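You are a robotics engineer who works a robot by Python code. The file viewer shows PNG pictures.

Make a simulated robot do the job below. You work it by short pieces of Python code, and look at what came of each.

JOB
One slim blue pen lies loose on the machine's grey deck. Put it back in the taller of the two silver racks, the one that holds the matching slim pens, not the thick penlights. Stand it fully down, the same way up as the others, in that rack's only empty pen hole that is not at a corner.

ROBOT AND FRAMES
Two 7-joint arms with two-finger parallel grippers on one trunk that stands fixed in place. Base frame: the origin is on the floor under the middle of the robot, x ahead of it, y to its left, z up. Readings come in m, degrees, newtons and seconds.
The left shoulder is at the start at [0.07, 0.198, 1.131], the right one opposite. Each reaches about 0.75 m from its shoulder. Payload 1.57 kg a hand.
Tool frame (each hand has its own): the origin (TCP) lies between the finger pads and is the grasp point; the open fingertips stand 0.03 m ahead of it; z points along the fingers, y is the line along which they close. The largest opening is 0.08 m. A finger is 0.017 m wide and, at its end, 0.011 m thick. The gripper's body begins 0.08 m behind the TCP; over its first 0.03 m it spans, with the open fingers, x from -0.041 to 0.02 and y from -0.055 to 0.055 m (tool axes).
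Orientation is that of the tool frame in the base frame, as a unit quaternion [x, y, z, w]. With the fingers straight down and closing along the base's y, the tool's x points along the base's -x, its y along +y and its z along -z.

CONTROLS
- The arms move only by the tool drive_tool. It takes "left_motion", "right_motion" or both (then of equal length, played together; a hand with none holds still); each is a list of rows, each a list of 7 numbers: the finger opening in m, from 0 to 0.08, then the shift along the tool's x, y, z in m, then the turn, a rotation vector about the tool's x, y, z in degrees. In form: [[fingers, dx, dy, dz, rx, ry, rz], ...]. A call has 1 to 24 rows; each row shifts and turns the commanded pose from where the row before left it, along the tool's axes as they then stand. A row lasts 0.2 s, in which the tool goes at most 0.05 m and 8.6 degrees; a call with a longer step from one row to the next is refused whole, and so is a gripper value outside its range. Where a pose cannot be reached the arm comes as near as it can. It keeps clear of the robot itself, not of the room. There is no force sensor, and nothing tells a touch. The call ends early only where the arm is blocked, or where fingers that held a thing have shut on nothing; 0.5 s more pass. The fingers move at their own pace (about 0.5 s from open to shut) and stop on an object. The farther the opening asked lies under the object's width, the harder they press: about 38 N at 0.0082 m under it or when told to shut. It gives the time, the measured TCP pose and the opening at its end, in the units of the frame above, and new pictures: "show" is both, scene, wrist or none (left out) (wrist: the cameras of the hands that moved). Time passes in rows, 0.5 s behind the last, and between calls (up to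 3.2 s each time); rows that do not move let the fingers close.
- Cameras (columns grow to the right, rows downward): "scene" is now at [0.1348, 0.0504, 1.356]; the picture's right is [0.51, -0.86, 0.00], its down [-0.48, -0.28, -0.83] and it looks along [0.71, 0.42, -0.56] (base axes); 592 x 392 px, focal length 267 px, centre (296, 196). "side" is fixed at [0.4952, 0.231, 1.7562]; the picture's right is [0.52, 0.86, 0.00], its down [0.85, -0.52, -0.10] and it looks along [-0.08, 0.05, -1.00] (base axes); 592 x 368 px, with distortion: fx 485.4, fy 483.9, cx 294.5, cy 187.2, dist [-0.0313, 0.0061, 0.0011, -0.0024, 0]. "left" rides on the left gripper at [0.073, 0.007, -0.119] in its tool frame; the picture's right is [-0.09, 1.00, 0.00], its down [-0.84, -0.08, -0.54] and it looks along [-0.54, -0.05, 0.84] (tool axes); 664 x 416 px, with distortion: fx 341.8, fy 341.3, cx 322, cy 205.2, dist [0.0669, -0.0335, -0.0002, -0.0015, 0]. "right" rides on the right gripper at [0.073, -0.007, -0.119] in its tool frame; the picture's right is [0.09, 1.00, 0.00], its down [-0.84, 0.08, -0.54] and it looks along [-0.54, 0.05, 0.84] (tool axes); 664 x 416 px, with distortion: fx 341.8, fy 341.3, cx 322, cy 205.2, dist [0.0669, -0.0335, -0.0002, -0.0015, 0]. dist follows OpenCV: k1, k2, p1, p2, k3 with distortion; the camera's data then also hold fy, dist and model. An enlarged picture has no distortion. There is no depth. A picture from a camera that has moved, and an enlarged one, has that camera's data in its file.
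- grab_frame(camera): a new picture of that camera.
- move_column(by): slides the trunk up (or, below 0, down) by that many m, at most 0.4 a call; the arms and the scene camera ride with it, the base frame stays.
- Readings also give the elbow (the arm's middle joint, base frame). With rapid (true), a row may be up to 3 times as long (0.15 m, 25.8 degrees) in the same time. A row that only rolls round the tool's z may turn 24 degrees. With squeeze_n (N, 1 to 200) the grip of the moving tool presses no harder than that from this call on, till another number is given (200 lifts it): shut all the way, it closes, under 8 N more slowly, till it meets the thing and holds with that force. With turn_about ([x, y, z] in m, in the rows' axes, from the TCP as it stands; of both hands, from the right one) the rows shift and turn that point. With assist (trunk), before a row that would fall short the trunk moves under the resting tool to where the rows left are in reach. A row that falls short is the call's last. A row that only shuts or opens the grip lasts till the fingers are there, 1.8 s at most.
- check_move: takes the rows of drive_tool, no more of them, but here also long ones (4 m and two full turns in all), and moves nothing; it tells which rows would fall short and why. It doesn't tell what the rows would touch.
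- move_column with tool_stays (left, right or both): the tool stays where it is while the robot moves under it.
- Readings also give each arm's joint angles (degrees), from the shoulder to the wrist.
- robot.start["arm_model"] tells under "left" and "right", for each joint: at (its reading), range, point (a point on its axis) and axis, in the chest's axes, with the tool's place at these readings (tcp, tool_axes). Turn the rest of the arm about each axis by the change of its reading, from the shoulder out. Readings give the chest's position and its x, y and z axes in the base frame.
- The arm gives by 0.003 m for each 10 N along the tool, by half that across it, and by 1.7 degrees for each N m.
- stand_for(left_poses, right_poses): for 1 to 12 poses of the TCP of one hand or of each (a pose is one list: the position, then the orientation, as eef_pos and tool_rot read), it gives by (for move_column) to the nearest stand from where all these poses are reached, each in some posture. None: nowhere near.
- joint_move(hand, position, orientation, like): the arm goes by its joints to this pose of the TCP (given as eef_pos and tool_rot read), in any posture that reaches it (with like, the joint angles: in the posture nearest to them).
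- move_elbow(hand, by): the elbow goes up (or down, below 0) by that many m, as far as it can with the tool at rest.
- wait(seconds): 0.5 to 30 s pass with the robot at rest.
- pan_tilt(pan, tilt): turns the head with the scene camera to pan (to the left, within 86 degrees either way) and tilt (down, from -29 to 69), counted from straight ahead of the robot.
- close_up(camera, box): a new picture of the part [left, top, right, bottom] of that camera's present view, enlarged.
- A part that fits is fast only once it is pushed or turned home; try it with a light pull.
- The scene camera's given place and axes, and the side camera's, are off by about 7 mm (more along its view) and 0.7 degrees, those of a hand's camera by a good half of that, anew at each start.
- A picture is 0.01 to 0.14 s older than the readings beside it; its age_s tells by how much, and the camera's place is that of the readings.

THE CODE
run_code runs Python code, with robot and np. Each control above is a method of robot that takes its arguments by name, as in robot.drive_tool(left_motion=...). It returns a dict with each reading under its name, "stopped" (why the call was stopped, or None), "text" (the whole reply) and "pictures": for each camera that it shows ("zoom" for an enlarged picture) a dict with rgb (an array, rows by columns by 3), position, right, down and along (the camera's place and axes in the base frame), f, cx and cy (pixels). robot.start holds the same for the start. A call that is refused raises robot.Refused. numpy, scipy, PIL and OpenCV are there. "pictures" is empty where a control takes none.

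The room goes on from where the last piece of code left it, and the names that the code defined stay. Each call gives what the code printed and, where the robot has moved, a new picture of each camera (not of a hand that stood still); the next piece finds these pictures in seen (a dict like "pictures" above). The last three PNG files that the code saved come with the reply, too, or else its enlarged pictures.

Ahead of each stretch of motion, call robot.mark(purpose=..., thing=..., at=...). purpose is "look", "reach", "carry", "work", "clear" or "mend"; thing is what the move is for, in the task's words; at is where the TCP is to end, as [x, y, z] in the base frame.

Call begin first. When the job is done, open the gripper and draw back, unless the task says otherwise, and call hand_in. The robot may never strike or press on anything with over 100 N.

Request:
begin()

```text
The code runs in /workdir/runs/start0.
t: 0.0
left_eef_pos: [0.3683, 0.3954, 1.0404]
left_tool_rot: [0.0, 1.0, 0.0, -0.001]
left_opening: 0.0799
left_joint angles: [21.1, 93.8, 1.2, 116.8, 103.7, -108.1, 28.2]
left_elbow: [0.0912, 0.4479, 1.1599]
right_eef_pos: [0.3313, 0.0272, 1.1054]
right_tool_rot: [0.0, 1.0, 0.0, -0.001]
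right_opening: 0.08
right_joint angles: [125.6, 21.0, -83.5, 111.0, 128.0, -94.8, 93.6]
right_elbow: [0.2658, -0.2631, 1.2733]
trunk travel left (down, up): [-0.704, 0.236]
chest position: [0.0033, 0.0014, 1.1314]
chest axes: [[1.0, 0.0004, -0.002], [-0.0004, 1.0, -0.0013], [0.002, 0.0013, 1.0]]
head pan, tilt: [30.6, 33.9]
at 0 s; pictures: scene, right, left, side
```

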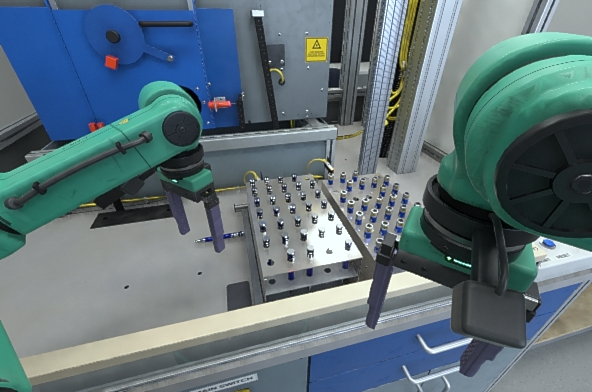

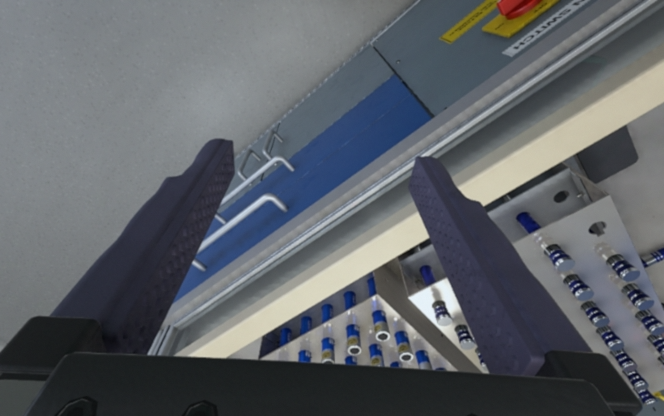

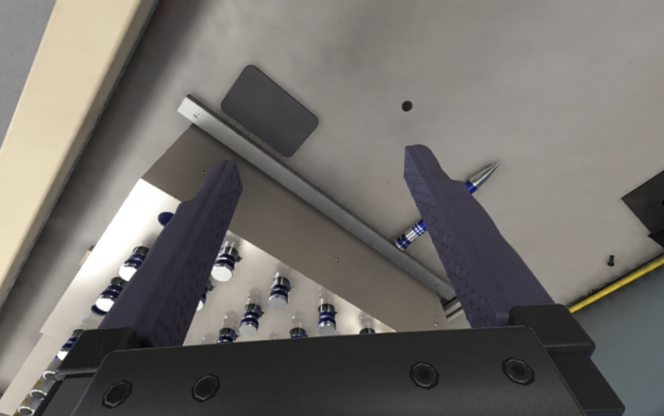

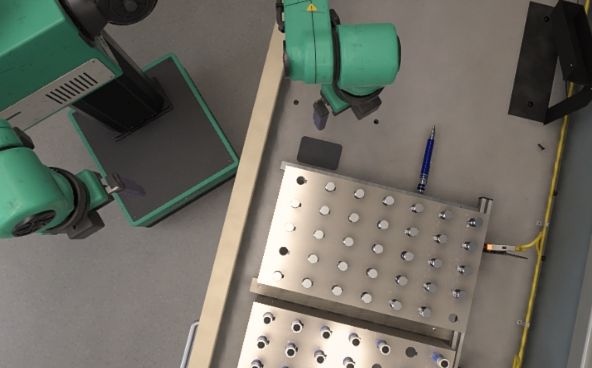

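```python
import numpy as np, cv2
from PIL import Image
print(robot.start.keys())
print(robot.start['text'])
print(robot.start['arm_model'])
for k,p in robot.start['pictures'].items():
    print(k,{a:b for a,b in p.items() if a!='rgb'})
z1=robot.close_up(camera='side',box=[240,140,510,345])
z2=robot.close_up(camera='side',box=[370,110,490,210])
z3=robot.close_up(camera='scene',box=[220,160,430,310])
for z in (z1,z2,z3):
    print({a:(b if a!='rgb' else b.shape) for a,b in z['pictures']['zoom'].items()})
```

```text
dict_keys(['stopped', 'text', 't', 'left_eef_pos', 'left_tool_rot', 'left_opening', 'left_joint angles', 'left_elbow', 'right_eef_pos', 'right_tool_rot', 'right_opening', 'right_joint angles', 'right_elbow', 'trunk travel left (down, up)', 'chest position', 'chest axes', 'head pan, tilt', 'pictures', 'arm_model'])
t: 0.0
left_eef_pos: [0.3683, 0.3954, 1.0404]
left_tool_rot: [0.0, 1.0, 0.0, -0.001]
left_opening: 0.0799
left_joint angles: [21.1, 93.8, 1.2, 116.8, 103.7, -108.1, 28.2]
left_elbow: [0.0912, 0.4479, 1.1599]
right_eef_pos: [0.3313, 0.0272, 1.1054]
right_tool_rot: [0.0, 1.0, 0.0, -0.001]
right_opening: 0.08
right_joint angles: [125.6, 21.0, -83.5, 111.0, 128.0, -94.8, 93.6]
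right_elbow: [0.2658, -0.2631, 1.2733]
trunk travel left (down, up): [-0.704, 0.236]
chest position: [0.0033, 0.0014, 1.1314]
chest axes: [[1.0, 0.0004, -0.002], [-0.0004, 1.0, -0.0013], [0.002, 0.0013, 1.0]]
head pan, tilt: [30.6, 33.9]
{'left': {'at': [21.09, 93.81, 1.24, 116.76, 103.73, -108.13, 28.22], 'range': [[-66.0, 170.0], [-23.0, 147.0], [-147.0, 147.0], [2.0, 144.0], [-164.0, 164.0], [-115.0, 115.0], [-172.0, 172.0]], 'point': [[0.0678, 0.132, 0.0006], [0.0678, 0.1969, 0.0007], [0.066, 0.2716, 0.0054], [0.0875, 0.4461, 0.0271], [0.1747, 0.4297, 0.0619], [0.3641, 0.3928, 0.1227], [0.3642, 0.3929, 0.0677]], 'axis': [[0.0, -1.0, -0.0013], [0.9323, -0.0005, 0.3617], [0.024, -0.9977, -0.0632], [0.3809, 0.0676, -0.9221], [-0.8361, 0.451, -0.3123], [-0.4739, -0.8806, -0.0028], [-0.0024, -0.0019, 1.0]], 'slides': [False, False, False, False, False, False, False], 'tcp': [0.3646, 0.3932, -0.0873], 'tool_axes': [[-1.0, 0.0011, -0.0024], [0.0011, 1.0, 0.0019], [0.0024, 0.0019, -1.0]]}, 'right': {'at': [125.56, 21.0, -83.52, 110.97, 127.98, -94.84, 93.58], 'range': [[-66.0, 170.0], [-23.0, 147.0], [-147.0, 147.0], [2.0, 144.0], [-164.0, 164.0], [-115.0, 115.0], [-172.0, 172.0]], 'point': [[0.0678, -0.135, 0.0003], [0.0678, -0.1999, 0.0002], [0.1246, -0.2268, 0.0409], [0.2635, -0.2638, 0.1444], [0.2796, -0.1731, 0.1694], [0.3248, 0.0233, 0.1862], [0.3249, 0.0234, 0.1312]], 'axis': [[0.0, -1.0, -0.0013], [0.5832, 0.0011, -0.8124], [0.7584, -0.359, 0.544], [-0.6123, -0.1064, 0.7834], [-0.0628, 0.9943, 0.086], [0.998, 0.0628, 0.003], [0.0029, 0.0017, -1.0]], 'slides': [False, False, False, False, False, False, False], 'tcp': [0.3254, 0.0236, -0.0238], 'tool_axes': [[-1.0, -0.0004, -0.0029], [-0.0004, 1.0, 0.0017], [0.0029, 0.0017, -1.0]]}}
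scene {'position': array([0.1348, 0.0504, 1.356 ]), 'right': array([ 5.091e-01, -8.607e-01,  1.000e-04]), 'down': array([-0.4817, -0.285 , -0.8287]), 'along': array([ 0.7133,  0.4218, -0.5597]), 'f': 267.4, 'cx': 296.0, 'cy': 196.0, 'age_s': 0.023}
right {'position': array([0.2563, 0.019 , 1.2234]), 'right': array([-0.0929,  0.9957, -0.0013]), 'down': array([0.8371, 0.0788, 0.5414]), 'along': array([ 0.5392,  0.0492, -0.8408]), 'f': 341.8, 'cx': 322.0, 'cy': 205.2, 'fy': 341.3, 'dist': array([ 0.0669, -0.0335, -0.0002, -0.0015,  0.    ]), 'model': 'radial', 'age_s': 0.018}
left {'position': array([0.295 , 0.4036, 1.1597]), 'right': array([ 0.0951,  0.9955, -0.002 ]), 'down': array([ 0.8372, -0.0789,  0.5412]), 'along': array([ 0.5386, -0.0531, -0.8409]), 'f': 341.8, 'cx': 322.0, 'cy': 205.2, 'fy': 341.3, 'dist': array([ 0.0669, -0.0335, -0.0002, -0.0015,  0.    ]), 'model': 'radial', 'age_s': 0.036}
side {'position': array([0.4952, 0.231 , 1.7562]), 'right': array([0.5176, 0.8556, 0.    ]), 'down': array([ 0.8517, -0.5152, -0.0951]), 'along': array([-0.0814,  0.0492, -0.9955]), 'f': 485.4, 'cx': 294.5, 'cy': 187.2, 'fy': 483.9, 'dist': array([-0.0313,  0.0061,  0.0011, -0.0024,  0.    ]), 'model': 'radial', 'age_s': 0.031}
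{'position': array([0.4952, 0.231 , 1.7562]), 'right': array([0.5176, 0.8556, 0.    ]), 'down': array([ 0.8517, -0.5152, -0.0951]), 'along': array([-0.0814,  0.0492, -0.9955]), 'f': 872.3, 'cx': 148.9, 'cy': 86.0, 'age_s': 0.031, 'rgb': (373, 592, 3)}
{'position': array([0.4952, 0.231 , 1.7562]), 'right': array([0.5176, 0.8556, 0.    ]), 'down': array([ 0.8517, -0.5152, -0.0951]), 'along': array([-0.0814,  0.0492, -0.9955]), 'f': 1791.8, 'cx': -207.9, 'cy': 288.6, 'age_s': 0.031, 'rgb': (373, 592, 3)}
{'position': array([0.1348, 0.0504, 1.356 ]), 'right': array([ 5.091e-01, -8.607e-01,  1.000e-04]), 'down': array([-0.4817, -0.285 , -0.8287]), 'along': array([ 0.7133,  0.4218, -0.5597]), 'f': 698.8, 'cx': 220.2, 'cy': 94.1, 'age_s': 0.023, 'rgb': (392, 592, 3)}
at 0 s; pictures: 002_zoom.png, 003_zoom.png, 004_zoom.png
```

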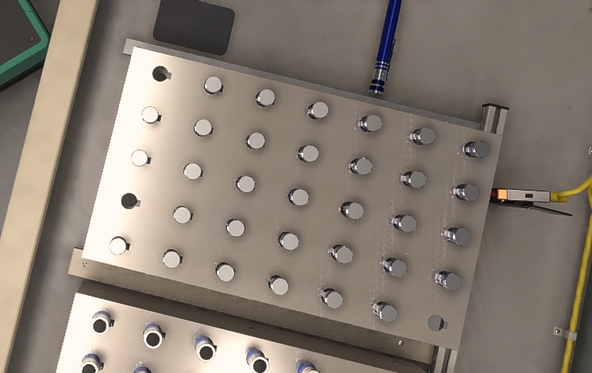

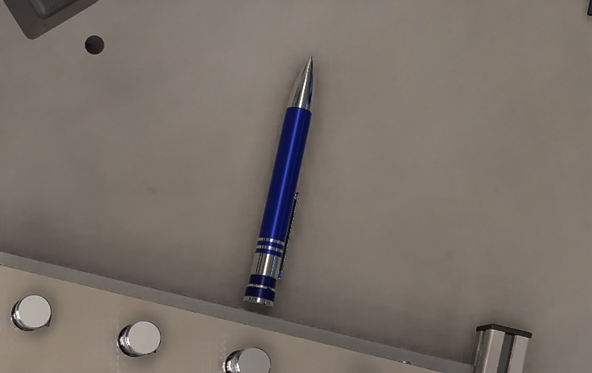

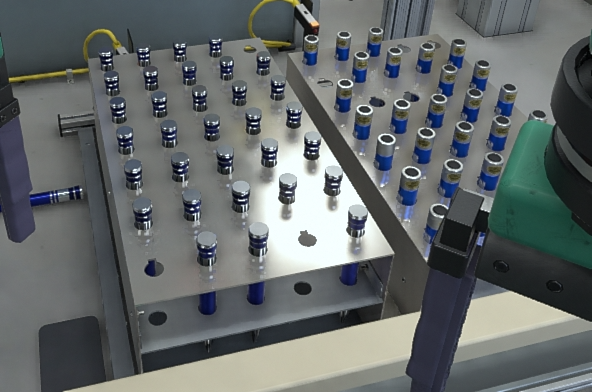

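```python
Z={}
def zoom(name,cam,box):
    z=robot.close_up(camera=cam,box=box)['pictures']['zoom']
    Z[name]=z
    Image.fromarray(z['rgb']).save(name+'.png')
    print(name,{a:(b if a!='rgb' else b.shape) for a,b in z.items() if a in('f','cx','cy','rgb','fy')})
    return z
zoom('s_hole','side',[255,225,330,290])
zoom('c_hole','scene',[295,225,370,285])
zoom('c_pen','scene',[185,215,260,260])
```

```text
s_hole {'f': 2773.2, 'cx': 307.1, 'cy': -216.8, 'rgb': (373, 592, 3)}
c_hole {'f': 1746.9, 'cx': 57.5, 'cy': -189.5, 'rgb': (392, 592, 3)}
c_pen {'f': 2110.5, 'cx': 876.2, 'cy': -131.6, 'rgb': (392, 592, 3)}
at 0 s; pictures: s_hole.png, c_hole.png, c_pen.png
```

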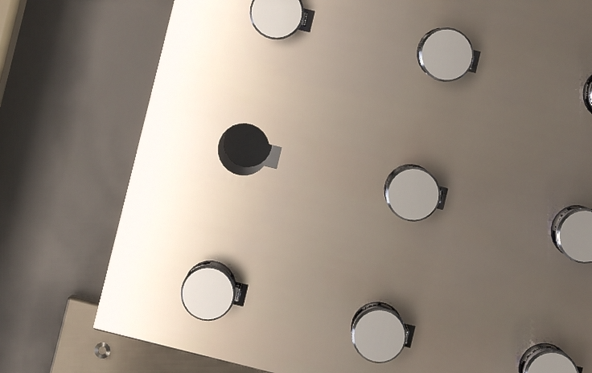

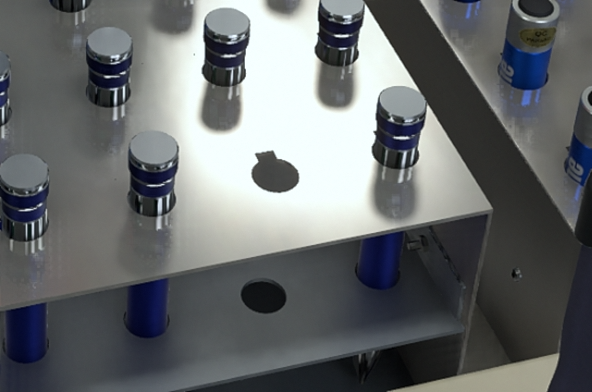

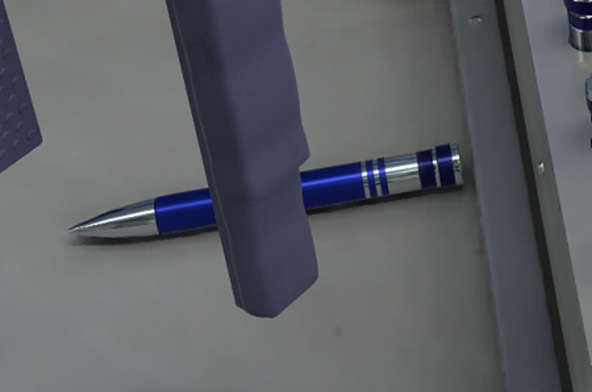

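```python
zoom('s_pen','side',[395,118,460,198])
zoom('l_pen','left',[380,150,520,260])
zoom('r_rack','right',[500,160,664,330])
```

```text
s_pen {'f': 2243.1, 'cx': -322.0, 'cy': 322.8, 'rgb': (373, 592, 3)}
l_pen {'f': 1291.1, 'cx': -145.6, 'cy': 208.2, 'rgb': (415, 664, 3)}
r_rack {'f': 848.5, 'cx': -169.7, 'cy': 110.5, 'rgb': (415, 664, 3)}
at 0 s; pictures: s_pen.png, l_pen.png, r_rack.png
```

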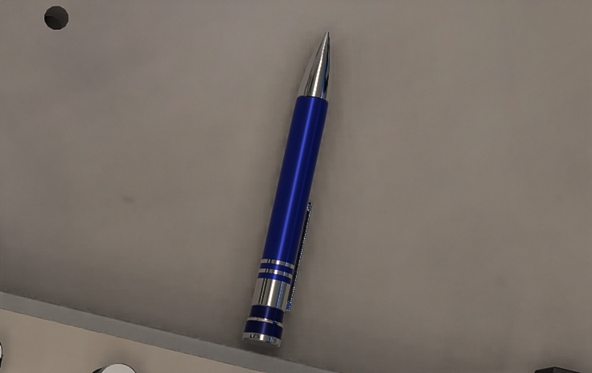

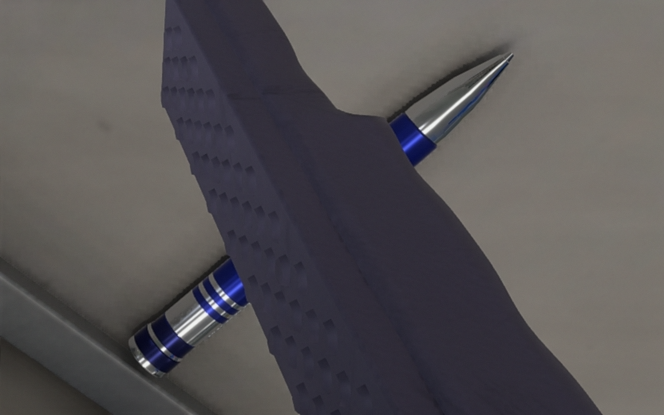

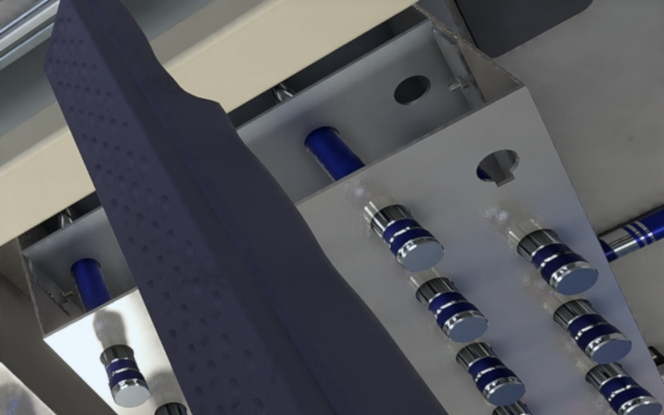

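```python
np.set_printoptions(precision=4,suppress=True)
def ray(p,u,v):
    fx=p['f']; fy=p.get('fy',fx)
    if 'dist' in p:
        K=np.array([[fx,0,p['cx']],[0,fy,p['cy']],[0,0,1]])
        x,y=cv2.undistortPoints(np.array([[[u,v]]],float),K,np.array(p['dist']))[0,0]
    else:
        x=(u-p['cx'])/fx; y=(v-p['cy'])/fy
    d=x*np.array(p['right'])+y*np.array(p['down'])+np.array(p['along'])
    return np.array(p['position']),d/np.linalg.norm(d)
def proj(p,X):
    X=np.array(X)-p['position']
    c=np.array([X@p['right'],X@p['down'],X@p['along']])
    fx=p['f']; fy=p.get('fy',fx)
    if 'dist' in p:
        K=np.array([[fx,0,p['cx']],[0,fy,p['cy']],[0,0,1]])
        return cv2.projectPoints(c[None],np.zeros(3),np.zeros(3),K,np.array(p['dist']))[0][0,0]
    return np.array([p['cx']+fx*c[0]/c[2],p['cy']+fy*c[1]/c[2]])
def tri(*obs):
    A=np.zeros((3,3));b=np.zeros(3);rs=[]
    for p,u,v in obs:
        o,d=ray(p,u,v);M=np.eye(3)-np.outer(d,d);A+=M;b+=M@o;rs.append((o,M))
    X=np.linalg.solve(A,b)
    return X,[round(float(np.linalg.norm(M@(X-o))),4) for o,M in rs]
def onz(p,u,v,z):
    o,d=ray(p,u,v);return o+d*(z-o[2])/d[2]
print('tip',tri((Z['s_pen'],328,31),(Z['l_pen'],513,53),(Z['c_pen'],69,230)))
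print('tip',tri((Z['s_pen'],328,31),(Z['l_pen'],513,53)))
print('tip',tri((Z['s_pen'],328,31),(Z['c_pen'],69,230)))
print('cone',tri((Z['s_pen'],312.5,98),(Z['l_pen'],420,129),(Z['c_pen'],156,216)))
print('top',tri((Z['s_pen'],261,343),(Z['l_pen'],145,358),(Z['c_pen'],459,164)))
print('hole',tri((Z['s_hole'],244,149.5),(Z['c_hole'],275,175.5)))
print('corner FR',tri((Z['s_hole'],93,328),(Z['c_hole'],491,208)))
print('pen top right',tri((Z['s_hole'],207,293),(Z['c_hole'],402,101)))
print('pen top left',tri((Z['s_hole'],275,13),(Z['c_hole'],153,146)))
Z['s_rack']=z1['pictures']['zoom'];Z['c_rack']=z3['pictures']['zoom']
print('corner hole',tri((Z['s_rack'],160,73.5),(Z['c_rack'],154,268),(Z['r_rack'],497,165.5)))
print('corner FL',tri((Z['s_rack'],134,47),(Z['c_rack'],135,305),(Z['r_rack'],526,86)))
print('far hole',tri((Z['s_rack'],436,323),(Z['c_rack'],250,49)))
print('deck hole',tri((Z['s_pen'],56,18),(robot.start['pictures']['left'],407,106),(robot.start['pictures']['scene'],199.5,273)))
```

```text
tip (array([0.4578, 0.5658, 0.8446]), [0.0032, 0.0058, 0.0045])
tip (array([0.4572, 0.5613, 0.8571]), [0.0026, 0.0026])
tip (array([0.4565, 0.5704, 0.8374]), [0.0011, 0.0011])
cone (array([0.4779, 0.544 , 0.8461]), [0.0036, 0.0062, 0.0051])
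top (array([0.5513, 0.4701, 0.8481]), [0.0041, 0.0057, 0.0055])
hole (array([0.5122, 0.1968, 0.9452]), [0.0037, 0.0037])
corner FR (array([0.5332, 0.1327, 0.9458]), [0.0041, 0.0041])
pen top right (array([0.5405, 0.1678, 0.9685]), [0.0041, 0.0041])
pen top left (array([0.4833, 0.2257, 0.9683]), [0.003, 0.003])
corner hole (array([0.4235, 0.2837, 0.9585]), [0.0023, 0.0082, 0.0069])
corner FL (array([0.3894, 0.2763, 0.9575]), [0.0026, 0.0084, 0.0073])
far hole (array([0.7502, 0.3787, 0.9483]), [0.0037, 0.0037])
deck hole (array([0.3937, 0.4752, 0.8365]), [0.0026, 0.0054, 0.0041])
at 0 s; pictures: none, as the robot has not moved
```

```python
zoom('c_rgrip','scene',[350,190,570,390])
zoom('c_lgrip','scene',[130,130,270,260])
zoom('s_rgrip','side',[30,150,170,250])
```

```text
c_rgrip {'f': 524.1, 'cx': 11.8, 'cy': 11.8, 'rgb': (392, 592, 3)}
c_lgrip {'f': 806.3, 'cx': 585.5, 'cy': 199.0, 'rgb': (392, 592, 3)}
s_rgrip {'f': 1793.4, 'cx': 1017.0, 'cy': 139.5, 'rgb': (373, 592, 3)}
at 0 s; pictures: c_rgrip.png, c_lgrip.png, s_rgrip.png
```

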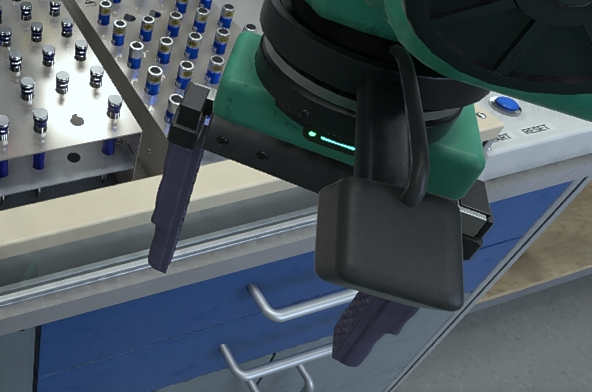

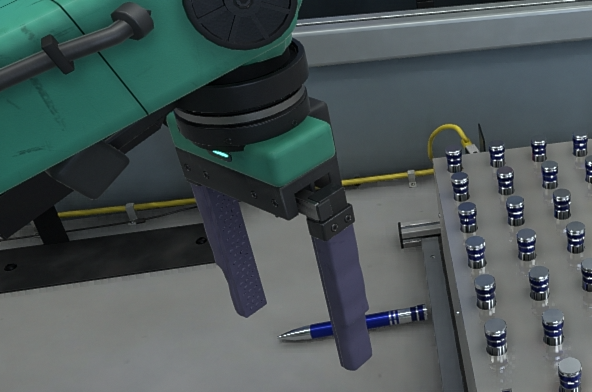

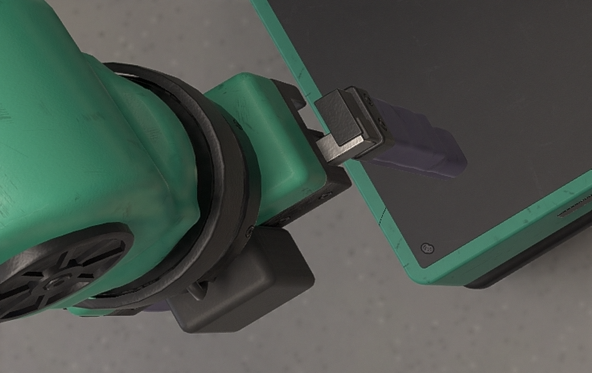

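```python
zoom('s_lgrip','side',[285,60,405,140])
zoom('l_rack','left',[120,80,330,290])
zoom('l_rack2','left',[200,200,470,345])
```

```text
s_lgrip {'f': 2238.5, 'cx': 61.3, 'cy': 591.7, 'rgb': (373, 592, 3)}
l_rack {'f': 679.0, 'cx': 520.4, 'cy': 246.8, 'rgb': (415, 664, 3)}
l_rack2 {'f': 848.7, 'cx': 299.9, 'cy': 41.9, 'rgb': (415, 664, 3)}
at 0 s; pictures: s_lgrip.png, l_rack.png, l_rack2.png
```

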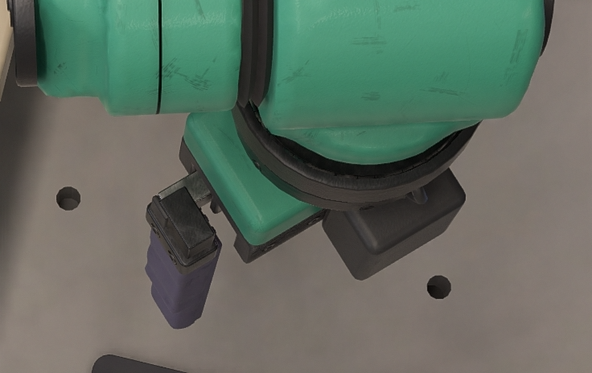

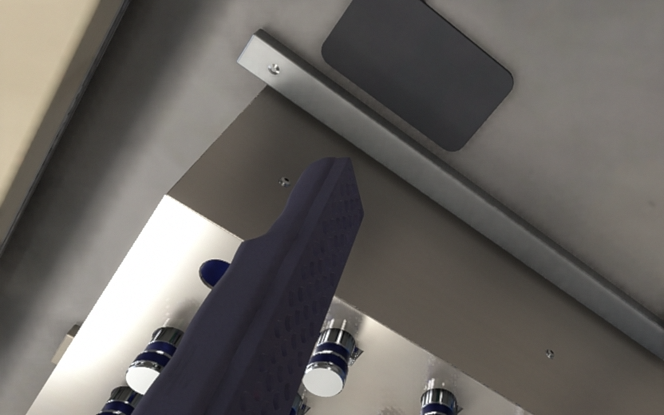

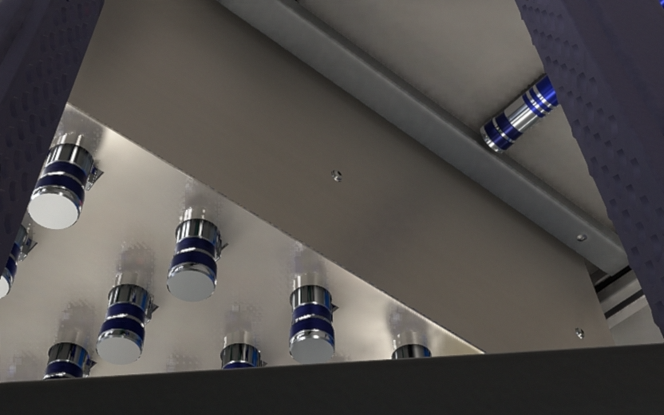

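```python
from scipy.spatial.transform import Rotation as Rot
from scipy.optimize import least_squares
S0=robot.start
for k in ('scene','side','left','right'): Z['0'+k]=S0['pictures'][k]
def camof(n):
    if n[0]=='0': return n[1:]
    return {'s':'side','c':'scene','l':'left','r':'right'}[n[0]]
CAMS=['scene','side','left','right']
def corr(p,e):
    Rm=np.array([p['right'],p['down'],p['along']]).T
    U,_,Vt=np.linalg.svd(Rm);Rm=U@Vt
    q=dict(p); q['position']=np.array(p['position'])+Rm@e[:3]
    Rn=Rm@Rot.from_rotvec(e[3:]).as_matrix()
    q['right'],q['down'],q['along']=Rn.T
    return q
OBS=[]
def add(n,**kw):
    for k,v in kw.items(): OBS.append((n,k,np.array(v,float)))
add('s_rack',h00=(160,73.5),t01=(149,115),t02=(139,158),h03=(129,201),t04=(117,246),t10=(213,84),t20=(266,97),t30=(318,110),t40=(373,123),t50=(426,135),t60=(481,149),t11=(203,127),t21=(256,140),t31=(309,153),h64=(436,323),t14=(171,259),t24=(225,272),t34=(280,286),FL=(134,47),FR=(81,257))
add('s_hole',h03=(244,149.5),FR=(93,328),t04=(207,293),t02=(275,13),t12=(447,54),t13=(413,193),t14=(379,335))
add('c_hole',h03=(275,175.5),FR=(491,208),t04=(402,101),t02=(153,146),t01=(22,170),t12=(109,41),t13=(227,21),m03=(263,296))
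add('c_rack',h00=(154,268),t01=(206,238),t02=(258,229),h03=(307,239),t04=(358,212),t10=(142,204),t20=(132,165),t30=(124,131),h64=(250,49),FL=(135,305),m00=(157,318))
add('l_rack2',t10=(54,211),t20=(191,285),t30=(312,346),t21=(119,349),scr2=(581,237),wall2=(337,175))
add('l_rack',FL=(166,194),t10=(324,381),barA=(237,60),barB=(260,28),scr1=(274,68))
add('r_rack',h00=(497,165.5),t01=(423,257),t10=(576,281),t11=(467,329),t20=(612,349),t21=(506,395),t04=(132,396),FL=(526,86),FR=(44,337),m00=(412,89))
add('s_pen',tip=(328,31),cone=(312.5,98),dh1=(56,18))
add('l_pen',tip=(513,53),cone=(420,129))
add('c_pen',tip=(69,230),cone=(156,216),scr2=(476,19),wall2=(541,167))
add('s_lgrip',dh1=(439,287),dh2=(68,198))
add('0left',dh1=(407,106))
add('0scene',dh1=(199.5,273))
add('s_rack',barA=(123,53),barB=(127,39))
def rackpt(g,name):
    x,y,yaw,pu,pv,zh,zt,zm=g
    i,j=int(name[1]),int(name[2])
    u=np.array([np.cos(yaw),np.sin(yaw),0]);v=np.array([np.sin(yaw),-np.cos(yaw),0])
    return np.array([x,y,{'h':zh,'t':zt,'m':zm}[name[0]]])+i*pu*u+(j-3)*pv*v
def israck(k): return len(k)==3 and k[0] in 'htm' and k[1:].isdigit()
def BA(verbose=True):
    global E,G,P
    names=sorted({k for n,k,_ in OBS if not israck(k)})
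    names=[k for k in names if len({tuple(Z[n]['position']) for n,kk,_ in OBS if kk==k})>1]
    P0=[tri(*[(Z[n],*uv) for n,kk,uv in OBS if kk==k])[0] for k in names]
    x0=np.r_[np.zeros(24),[.512,.197,.79,.05,.041,.948,.97,.9],np.ravel(P0)]
    sig=np.r_[[.004,.004,.007],[.007]*3,[.004,.004,.007],[.007]*3,[.0025,.0025,.004],[.004]*3,[.0025,.0025,.004],[.004]*3]
    ob=[o for o in OBS if israck(o[1]) or o[1] in names]
    def res(x):
        cs={n:corr(Z[n],x[6*CAMS.index(camof(n)):][:6]) for n in {o[0] for o in ob}}
        r=[]
        for n,k,uv in ob:
            X=rackpt(x[24:32],k) if israck(k) else x[32+3*names.index(k):][:3]
            r+=list((proj(cs[n],X)-uv)/0.8)
        return np.r_[r,x[:24]/sig]
    s=least_squares(res,x0,x_scale=0.01,loss='soft_l1',f_scale=2)
    x=s.x;E={c:x[6*i:6*i+6] for i,c in enumerate(CAMS)};G=x[24:32];P={k:x[32+3*i:35+3*i] for i,k in enumerate(names)}
    sd=np.sqrt(np.diag(np.linalg.inv(s.jac.T@s.jac)))
    r=res(x)[:-24].reshape(-1,2)*.8
    print('rms',np.sqrt((r**2).mean()))
    for o,rr in zip(ob,r):
        if np.abs(rr).max()>1.8: print(' big',o[0],o[1],rr)
    if verbose:
        for c in CAMS: print(c,E[c][:3],np.degrees(E[c][3:]))
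        print('G',G,np.degrees(G[2]),'sd',sd[24:32])
        for k in names: print(k,P[k])
BA()
def C(n): return corr(Z[n],E[camof(n)])
```

```text
rms 0.599412555995977
 big c_rack t04 [-0.0675 -1.8759]
 big l_rack2 t30 [-0.5335  3.47  ]
 big r_rack t21 [ 0.236 -2.015]
scene [-0.0032 -0.0023  0.0073] [0.5988 0.0073 0.0236]
side [ 0.0011  0.0002 -0.0068] [ 0.0182 -0.2837  0.2891]
left [-0.0015 -0.0003 -0.0046] [ 0.016   0.5152 -0.1406]
right [-0.0006 -0.0008  0.0069] [ 0.2103 -0.1847  0.1951]
G [0.5092 0.1973 0.7843 0.049  0.04   0.9612 0.9828 0.9059] 44.93542732709 sd [0.0028 0.0018 0.003  0.0004 0.0003 0.0034 0.0033 0.0037]
FL [0.3902 0.2748 0.9611]
FR [0.5298 0.1346 0.9612]
barA [0.3759 0.2673 0.858 ]
barB [0.3645 0.279  0.8508]
cone [0.4765 0.5417 0.8574]
dh1 [0.3927 0.4726 0.85  ]
scr2 [0.615  0.5162 0.86  ]
tip [0.4565 0.563  0.8563]
wall2 [0.5127 0.3983 0.916 ]
at 0 s; pictures: none, as the robot has not moved
```

```python
def pose(r,h): return np.array(r[h+'_eef_pos']),Rot.from_quat(r[h+'_tool_rot']).as_matrix()
def boxpts(c,ax,half):
    return [np.array(c)+ax@(np.array(s)*half) for s in [(a,b,d) for a in(-1,1) for b in(-1,1) for d in(-1,1)]]
EDG=[(a,b) for a in range(8) for b in range(a+1,8) if bin(a^b).count('1')==1]
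axc=np.array([[0,1,0],[-.84,0,-.54],[-.54,0,.84]]).T
camb=boxpts(np.array([.073,0,-.119])-axc[:,2]*.0125,axc,np.array([.021,.021,.0115]))
body=boxpts([0,0,-.095],np.eye(3),np.array([.02,.055,.015]))
f1=boxpts([0,.0455,-.025],np.eye(3),np.array([.0085,.0055,.055]))
f2=boxpts([0,-.0455,-.025],np.eye(3),np.array([.0085,.0055,.055]))
def overlay(n,h,r,out,sc=2):
    im=cv2.resize(Z[n]['rgb'],None,fx=sc,fy=sc,interpolation=cv2.INTER_CUBIC);p,Rm=pose(r,h);c=C(n)
    for b,col in((camb,(255,255,0)),(body,(255,0,0)),(f1,(0,255,0)),(f2,(0,255,0))):
        q=[tuple(int(a) for a in proj(c,p+Rm@x)*sc) for x in b]
        for a,bb in EDG: cv2.line(im,q[a],q[bb],col,1)
    Image.fromarray(im).save(out)
overlay('c_rgrip','right',S0,'o1.png');overlay('s_rgrip','right',S0,'o2.png');overlay('c_lgrip','left',S0,'o3.png')
U=np.array([np.cos(G[2]),np.sin(G[2]),0]);V=np.array([U[1],-U[0],0]);EZ=np.array([0,0,1.])
def uvz(X): return np.array([X@U,X@V,X[2]])
for k in P: print(k,uvz(P[k]))
print('hole',uvz(rackpt(G,'h03')))
for nm,uv in dict(top=(261,345),capL=(243,335),capR=(281,341),capLow=(267,309),clipTop=(290,312),clipLow=(310,202),bL=(284,160),bR=(316,166)).items():
    print(nm,uvz(onz(C('s_pen'),*uv,.857)))
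```

```text
FL [0.4703 0.0811 0.9611]
FR [0.4701 0.2789 0.9612]
barA [0.4549 0.0763 0.858 ]
barB [0.4551 0.06   0.8508]
cone [ 0.7199 -0.047   0.8574]
dh1 [ 0.6118 -0.0572  0.85  ]
scr2 [0.7999 0.069  0.86  ]
tip [ 0.7208 -0.0762  0.8563]
wall2 [0.6442 0.0802 0.916 ]
hole [0.4998 0.2199 0.9612]
top [0.7212 0.0569 0.857 ]
capL [0.7133 0.0546 0.857 ]
capR [0.7287 0.0534 0.857 ]
capLow [0.7205 0.042  0.857 ]
clipTop [0.7298 0.041  0.857 ]
clipLow [ 0.7282 -0.005   0.857 ]
bL [ 0.7143 -0.0194  0.857 ]
bR [ 0.7275 -0.0201  0.857 ]
at 0 s; pictures: o1.png, o2.png, o3.png
```

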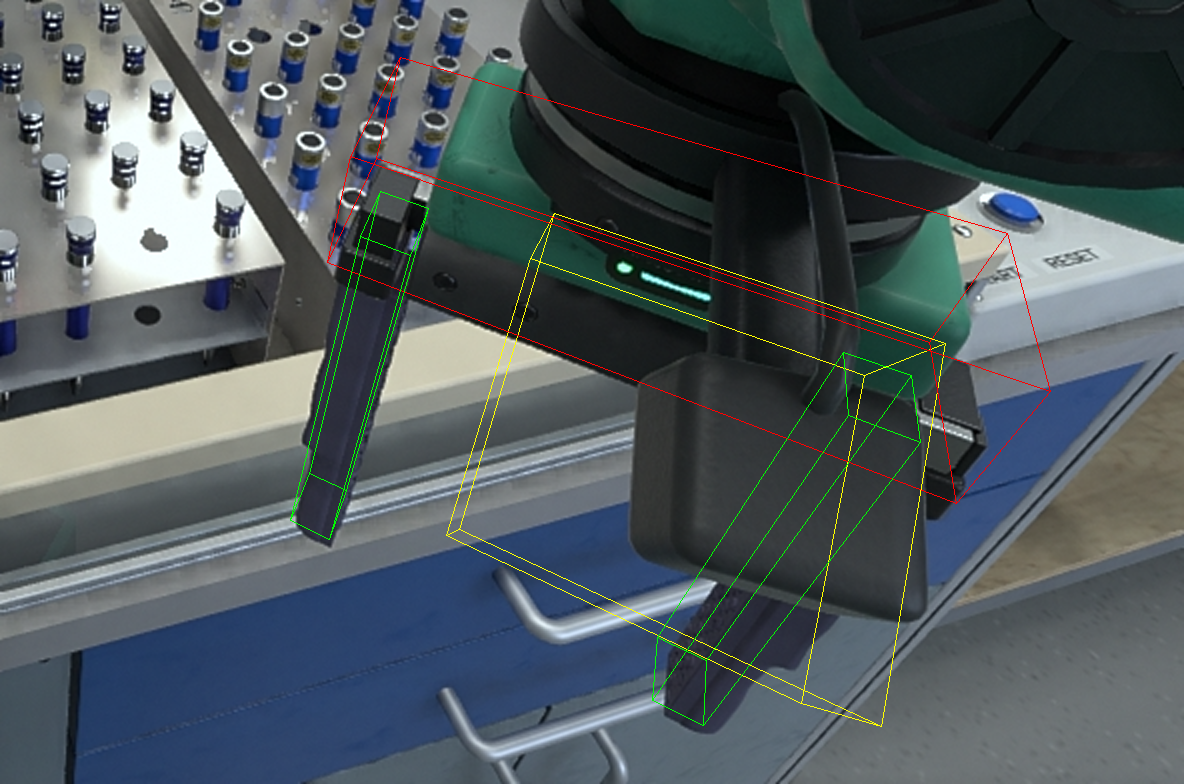

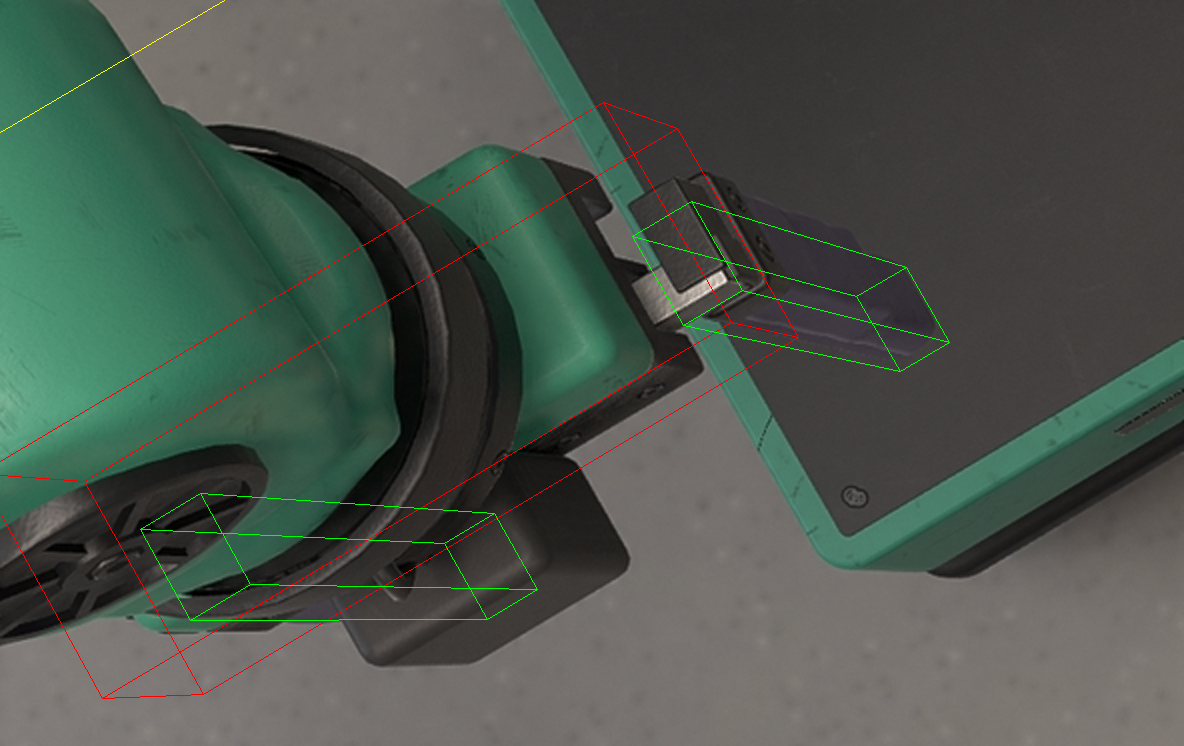

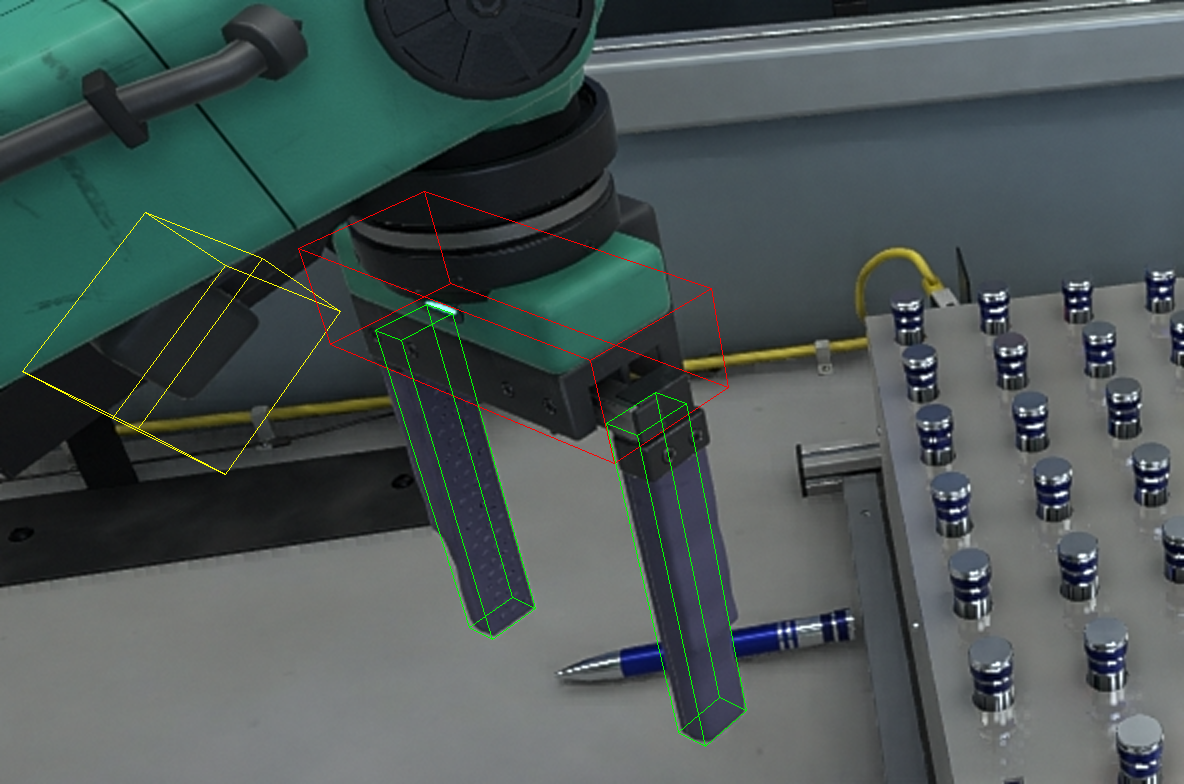

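```python
AM=S0['arm_model']['left']
def fk(q,r=S0,am=AM):
    Rm=np.eye(3);t=np.zeros(3);pts=[]
    for i in range(7):
        p=np.array(am['point'][i]);a=np.array(am['axis'][i]);a=a/np.linalg.norm(a)
        pts.append(Rm@p+t)
        Ri=Rot.from_rotvec(a*np.radians(q[i]-am['at'][i])).as_matrix()
        t=Rm@(p-Ri@p)+t;Rm=Rm@Ri
    Cx=np.array(r['chest axes']).T;c=np.array(r['chest position'])
    return c+Cx@(Rm@np.array(am['tcp'])+t),Cx@Rm@np.array(am['tool_axes']).T,[c+Cx@p for p in pts]
def rot(ax,deg): return Rot.from_rotvec(np.array(ax)*np.radians(deg)).as_matrix()
def Rpick(gam,al=0):
    R0=np.array([V,-U,-EZ]).T
    return rot(U,al)@rot(V,gam)@R0
print(Rpick(7,3)[:,2]@U,Rpick(7,3)[:,2]@V)
def Rins(b,al=0):
    z=np.cos(np.radians(b))*V+np.sin(np.radians(b))*U
    y=np.cross(z,EZ)
    return np.array([EZ,y,z]).T@rot([0,1,0],-al)
print(Rins(40,3))
def rows_for(start,poses,op):
    p,Rm=start;rows=[]
    ops=op if hasattr(op,'__len__') else [op]*len(poses)
    for (pp,RR),o in zip(poses,ops):
        rows.append([float(o),*map(float,Rm.T@(pp-p)),*map(float,np.degrees(Rot.from_matrix(Rm.T@RR).as_rotvec()))]);p,Rm=pp,RR
    return rows
cap=0.7209*U+0.0495*V+0.8577*EZ
hole=rackpt(G,'h03')
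st=pose(S0,'left')
for gam in (0,2,4,6,8):
    Rp=Rpick(gam);pp=cap-0.0255*Rp[:,2]
    c=robot.check_move(left_motion=rows_for(st,[(pp+.12*EZ-.03*V-.01*U,Rp),(pp+.03*EZ,Rp),(pp,Rp)],.03))
    print(gam,c['text'])
    print(robot.stand_for(left_poses=[[*pp,*Rot.from_matrix(Rp).as_quat()]])['text'])
```

```text
0.12186934340514748 -0.051945851961402514
[[ 0.0521 -0.0883  0.9947]
 [-0.0046 -0.9961 -0.0882]
 [ 0.9986  0.     -0.0523]]
0 every row is in reach
by: None
2 every row is in reach
by: None
4 every row is in reach
by: None
6 every row is in reach
by: None
8 every row is in reach
by: 0.0
at 0 s; pictures: scene, side
```

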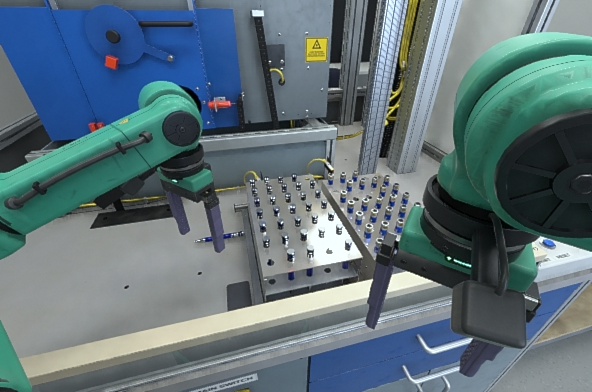

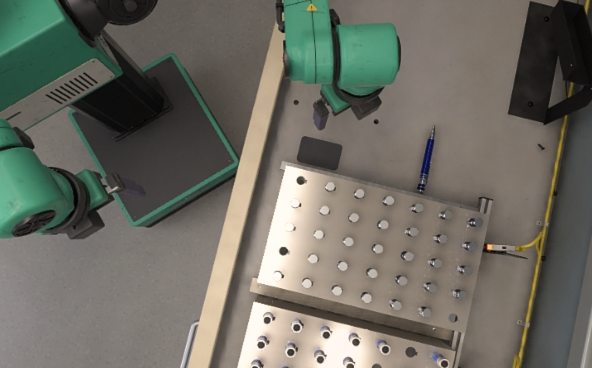

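```python
RNG=np.array(AM['range'])
def ik(p,Rm,q0,r=S0,w=1e-4):
    def f(q):
        pp,RR,_=fk(q,r)
        return np.r_[(pp-p)*10,Rot.from_matrix(RR@Rm.T).as_rotvec()*2,(q-q0)*w]
    s=least_squares(f,np.clip(q0,RNG[:,0]+.01,RNG[:,1]-.01),bounds=(RNG[:,0],RNG[:,1]))
    return s.x,np.linalg.norm(s.fun[:3])/10
def interp(a,b,n):
    rv=Rot.from_matrix(a[1].T@b[1]).as_rotvec()
    return [(a[0]+(b[0]-a[0])*t,a[1]@Rot.from_rotvec(rv*t).as_matrix()) for t in np.arange(1,n+1)/n]
def follow(start,poses,q,r=S0):
    out=[]
    for b in poses:
        for x in interp(start,b,10): q,e=ik(*x,q,r)
        out.append((q,e));start=b
    return out
q0=np.array(S0['left_joint angles'])
for a in (2,10,20,30,40,50):
    q=q0.copy();q[3]=a;_,_,pts=fk(q);print(a,np.linalg.norm(pts[5]-pts[1]))
for gam in (0,3,5,8):
    Rp=Rpick(gam);pp=cap-0.0255*Rp[:,2];Ri=Rins(33+gam);pi=hole-0.0255*Ri[:,2]
    ps=[(pp+.12*EZ-.03*V-.01*U,Rp),(pp,Rp),(pp+.15*EZ-.02*V-.02*U,Rp),(pi+.17*EZ,Ri),(pi+.033*EZ,Ri)]
    print('gam',gam, np.linalg.norm(pp-.21*Rp[:,2]-fk(q0)[2][1]))
    for q,e in follow(st,ps,q0): print(q.round(0),round(e,4),fk(q)[2][3],fk(q)[2][5])
    print(robot.check_move(left_motion=rows_for(st,ps,.03))['text'])
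```

```text
2 0.5398487893607214
10 0.54536306093306
20 0.5485466500229849
30 0.5475872082542367
40 0.5424921990983507
50 0.5333013037811324
gam 0 0.5499844851645901
[-60. 140.  31.  40. 133. -86. 121.] 0.0 [0.2571 0.3464 1.2131] [0.5171 0.4883 1.2132]
[-66. 144.  18.  51. 145. -62. 124.] 0.0134 [0.2715 0.3376 1.1919] [0.5219 0.462  1.097 ]
[-55. 145.  22.  40. 142. -88. 121.] 0.0 [0.2577 0.3329 1.2329] [0.517  0.4742 1.2432]
[ -1. 142.   1. 144. 164.  46. 152.] 0.022 [0.103  0.353  1.3273] [0.3031 0.265  1.1311]
[ 101.   88. -123.  144.  149.   47.  108.] 0.0 [0.105  0.4472 1.1228] [0.2789 0.2466 0.9942]
left hand would fall short: row 4, 5 (row 4: joint 7 at its end (1 is at the shoulder); short by 0.161 m and 52.0 degrees; another posture of the arm reaches the last pose; with assist the robot looks for a place from which the rows are in reach)
gam 3 0.5381280711295213
[-52. 137.  27.  52. 131. -80. 126.] 0.0 [0.2385 0.3584 1.2294] [0.5083 0.4796 1.2129]
[-66. 145.  17.  52. 144. -60. 125.] 0.0078 [0.2722 0.3363 1.1922] [0.5229 0.4586 1.0949]
[-48. 145.  15.  51. 143. -81. 124.] 0.0 [0.2429 0.3362 1.2528] [0.5083 0.4655 1.2429]
[ -4. 147.   2. 144. 164.  52. 156.] 0.0252 [0.1148 0.3335 1.3391] [0.304  0.2615 1.1263]
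[-21.  71.   4. 143. 159.  39.  84.] 0.0 [0.0674 0.4347 1.0461] [0.2766 0.2345 0.9942]
left hand would fall short: row 4, 5 (row 4: joint 4 at its end (1 is at the shoulder); short by 0.047 m and 15.0 degrees; another posture of the arm reaches the last pose; with assist the robot looks for a place from which the rows are in reach)
gam 5 0.5302783284907632
[-49. 136.  25.  58. 128. -77. 129.] 0.0 [0.228  0.3645 1.2362] [0.5025 0.4738 1.2123]
[-66. 145.  17.  52. 144. -59. 126.] 0.0041 [0.2728 0.3355 1.1924] [0.5236 0.4561 1.0933]
[-44. 145.  12.  56. 143. -77. 125.] 0.0 [0.2346 0.3369 1.263 ] [0.5025 0.4597 1.2423]
[ -6. 147.   3. 144. 164.  54. 156.] 0.0269 [0.1194 0.3334 1.3381] [0.3041 0.2606 1.1217]
[-66. 100.  43. 144. 152.  60. 110.] 0.0019 [0.1367 0.4409 1.1386] [0.2773 0.2266 0.9931]
left hand would fall short: row 4, 5 (row 4: the arm would meet the robot's body; short by 0.052 m and 17.0 degrees; another posture of the arm reaches the last pose; with assist the robot looks for a place from which the rows are in reach)
gam 8 0.5186150932219313
[-44. 133.  23.  66. 124. -73. 133.] 0.0 [0.2138 0.3727 1.2431] [0.4939 0.4652 1.2109]
[-66. 138.  27.  58. 127. -59. 134.] 0.0 [0.2588 0.3555 1.1883] [0.5221 0.451  1.0909]
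[-40. 136.  22.  67. 126. -76. 134.] 0.0 [0.2105 0.3652 1.2578] [0.4939 0.451  1.2409]
[ -8. 147.   3. 144. 164.  57. 155.] 0.0294 [0.127  0.3332 1.3363] [0.3041 0.2588 1.1141]
[-46. 135.  19. 143. 162.  83. 135.] 0.0 [0.2226 0.3674 1.2395] [0.2743 0.2141 0.9942]
left hand would fall short: row 4, 5 (row 4: the arm would meet the robot's body; short by 0.053 m and 17.0 degrees; another posture of the arm reaches the last pose; with assist the robot looks for a place from which the rows are in reach)
at 0 s; pictures: scene, side
```

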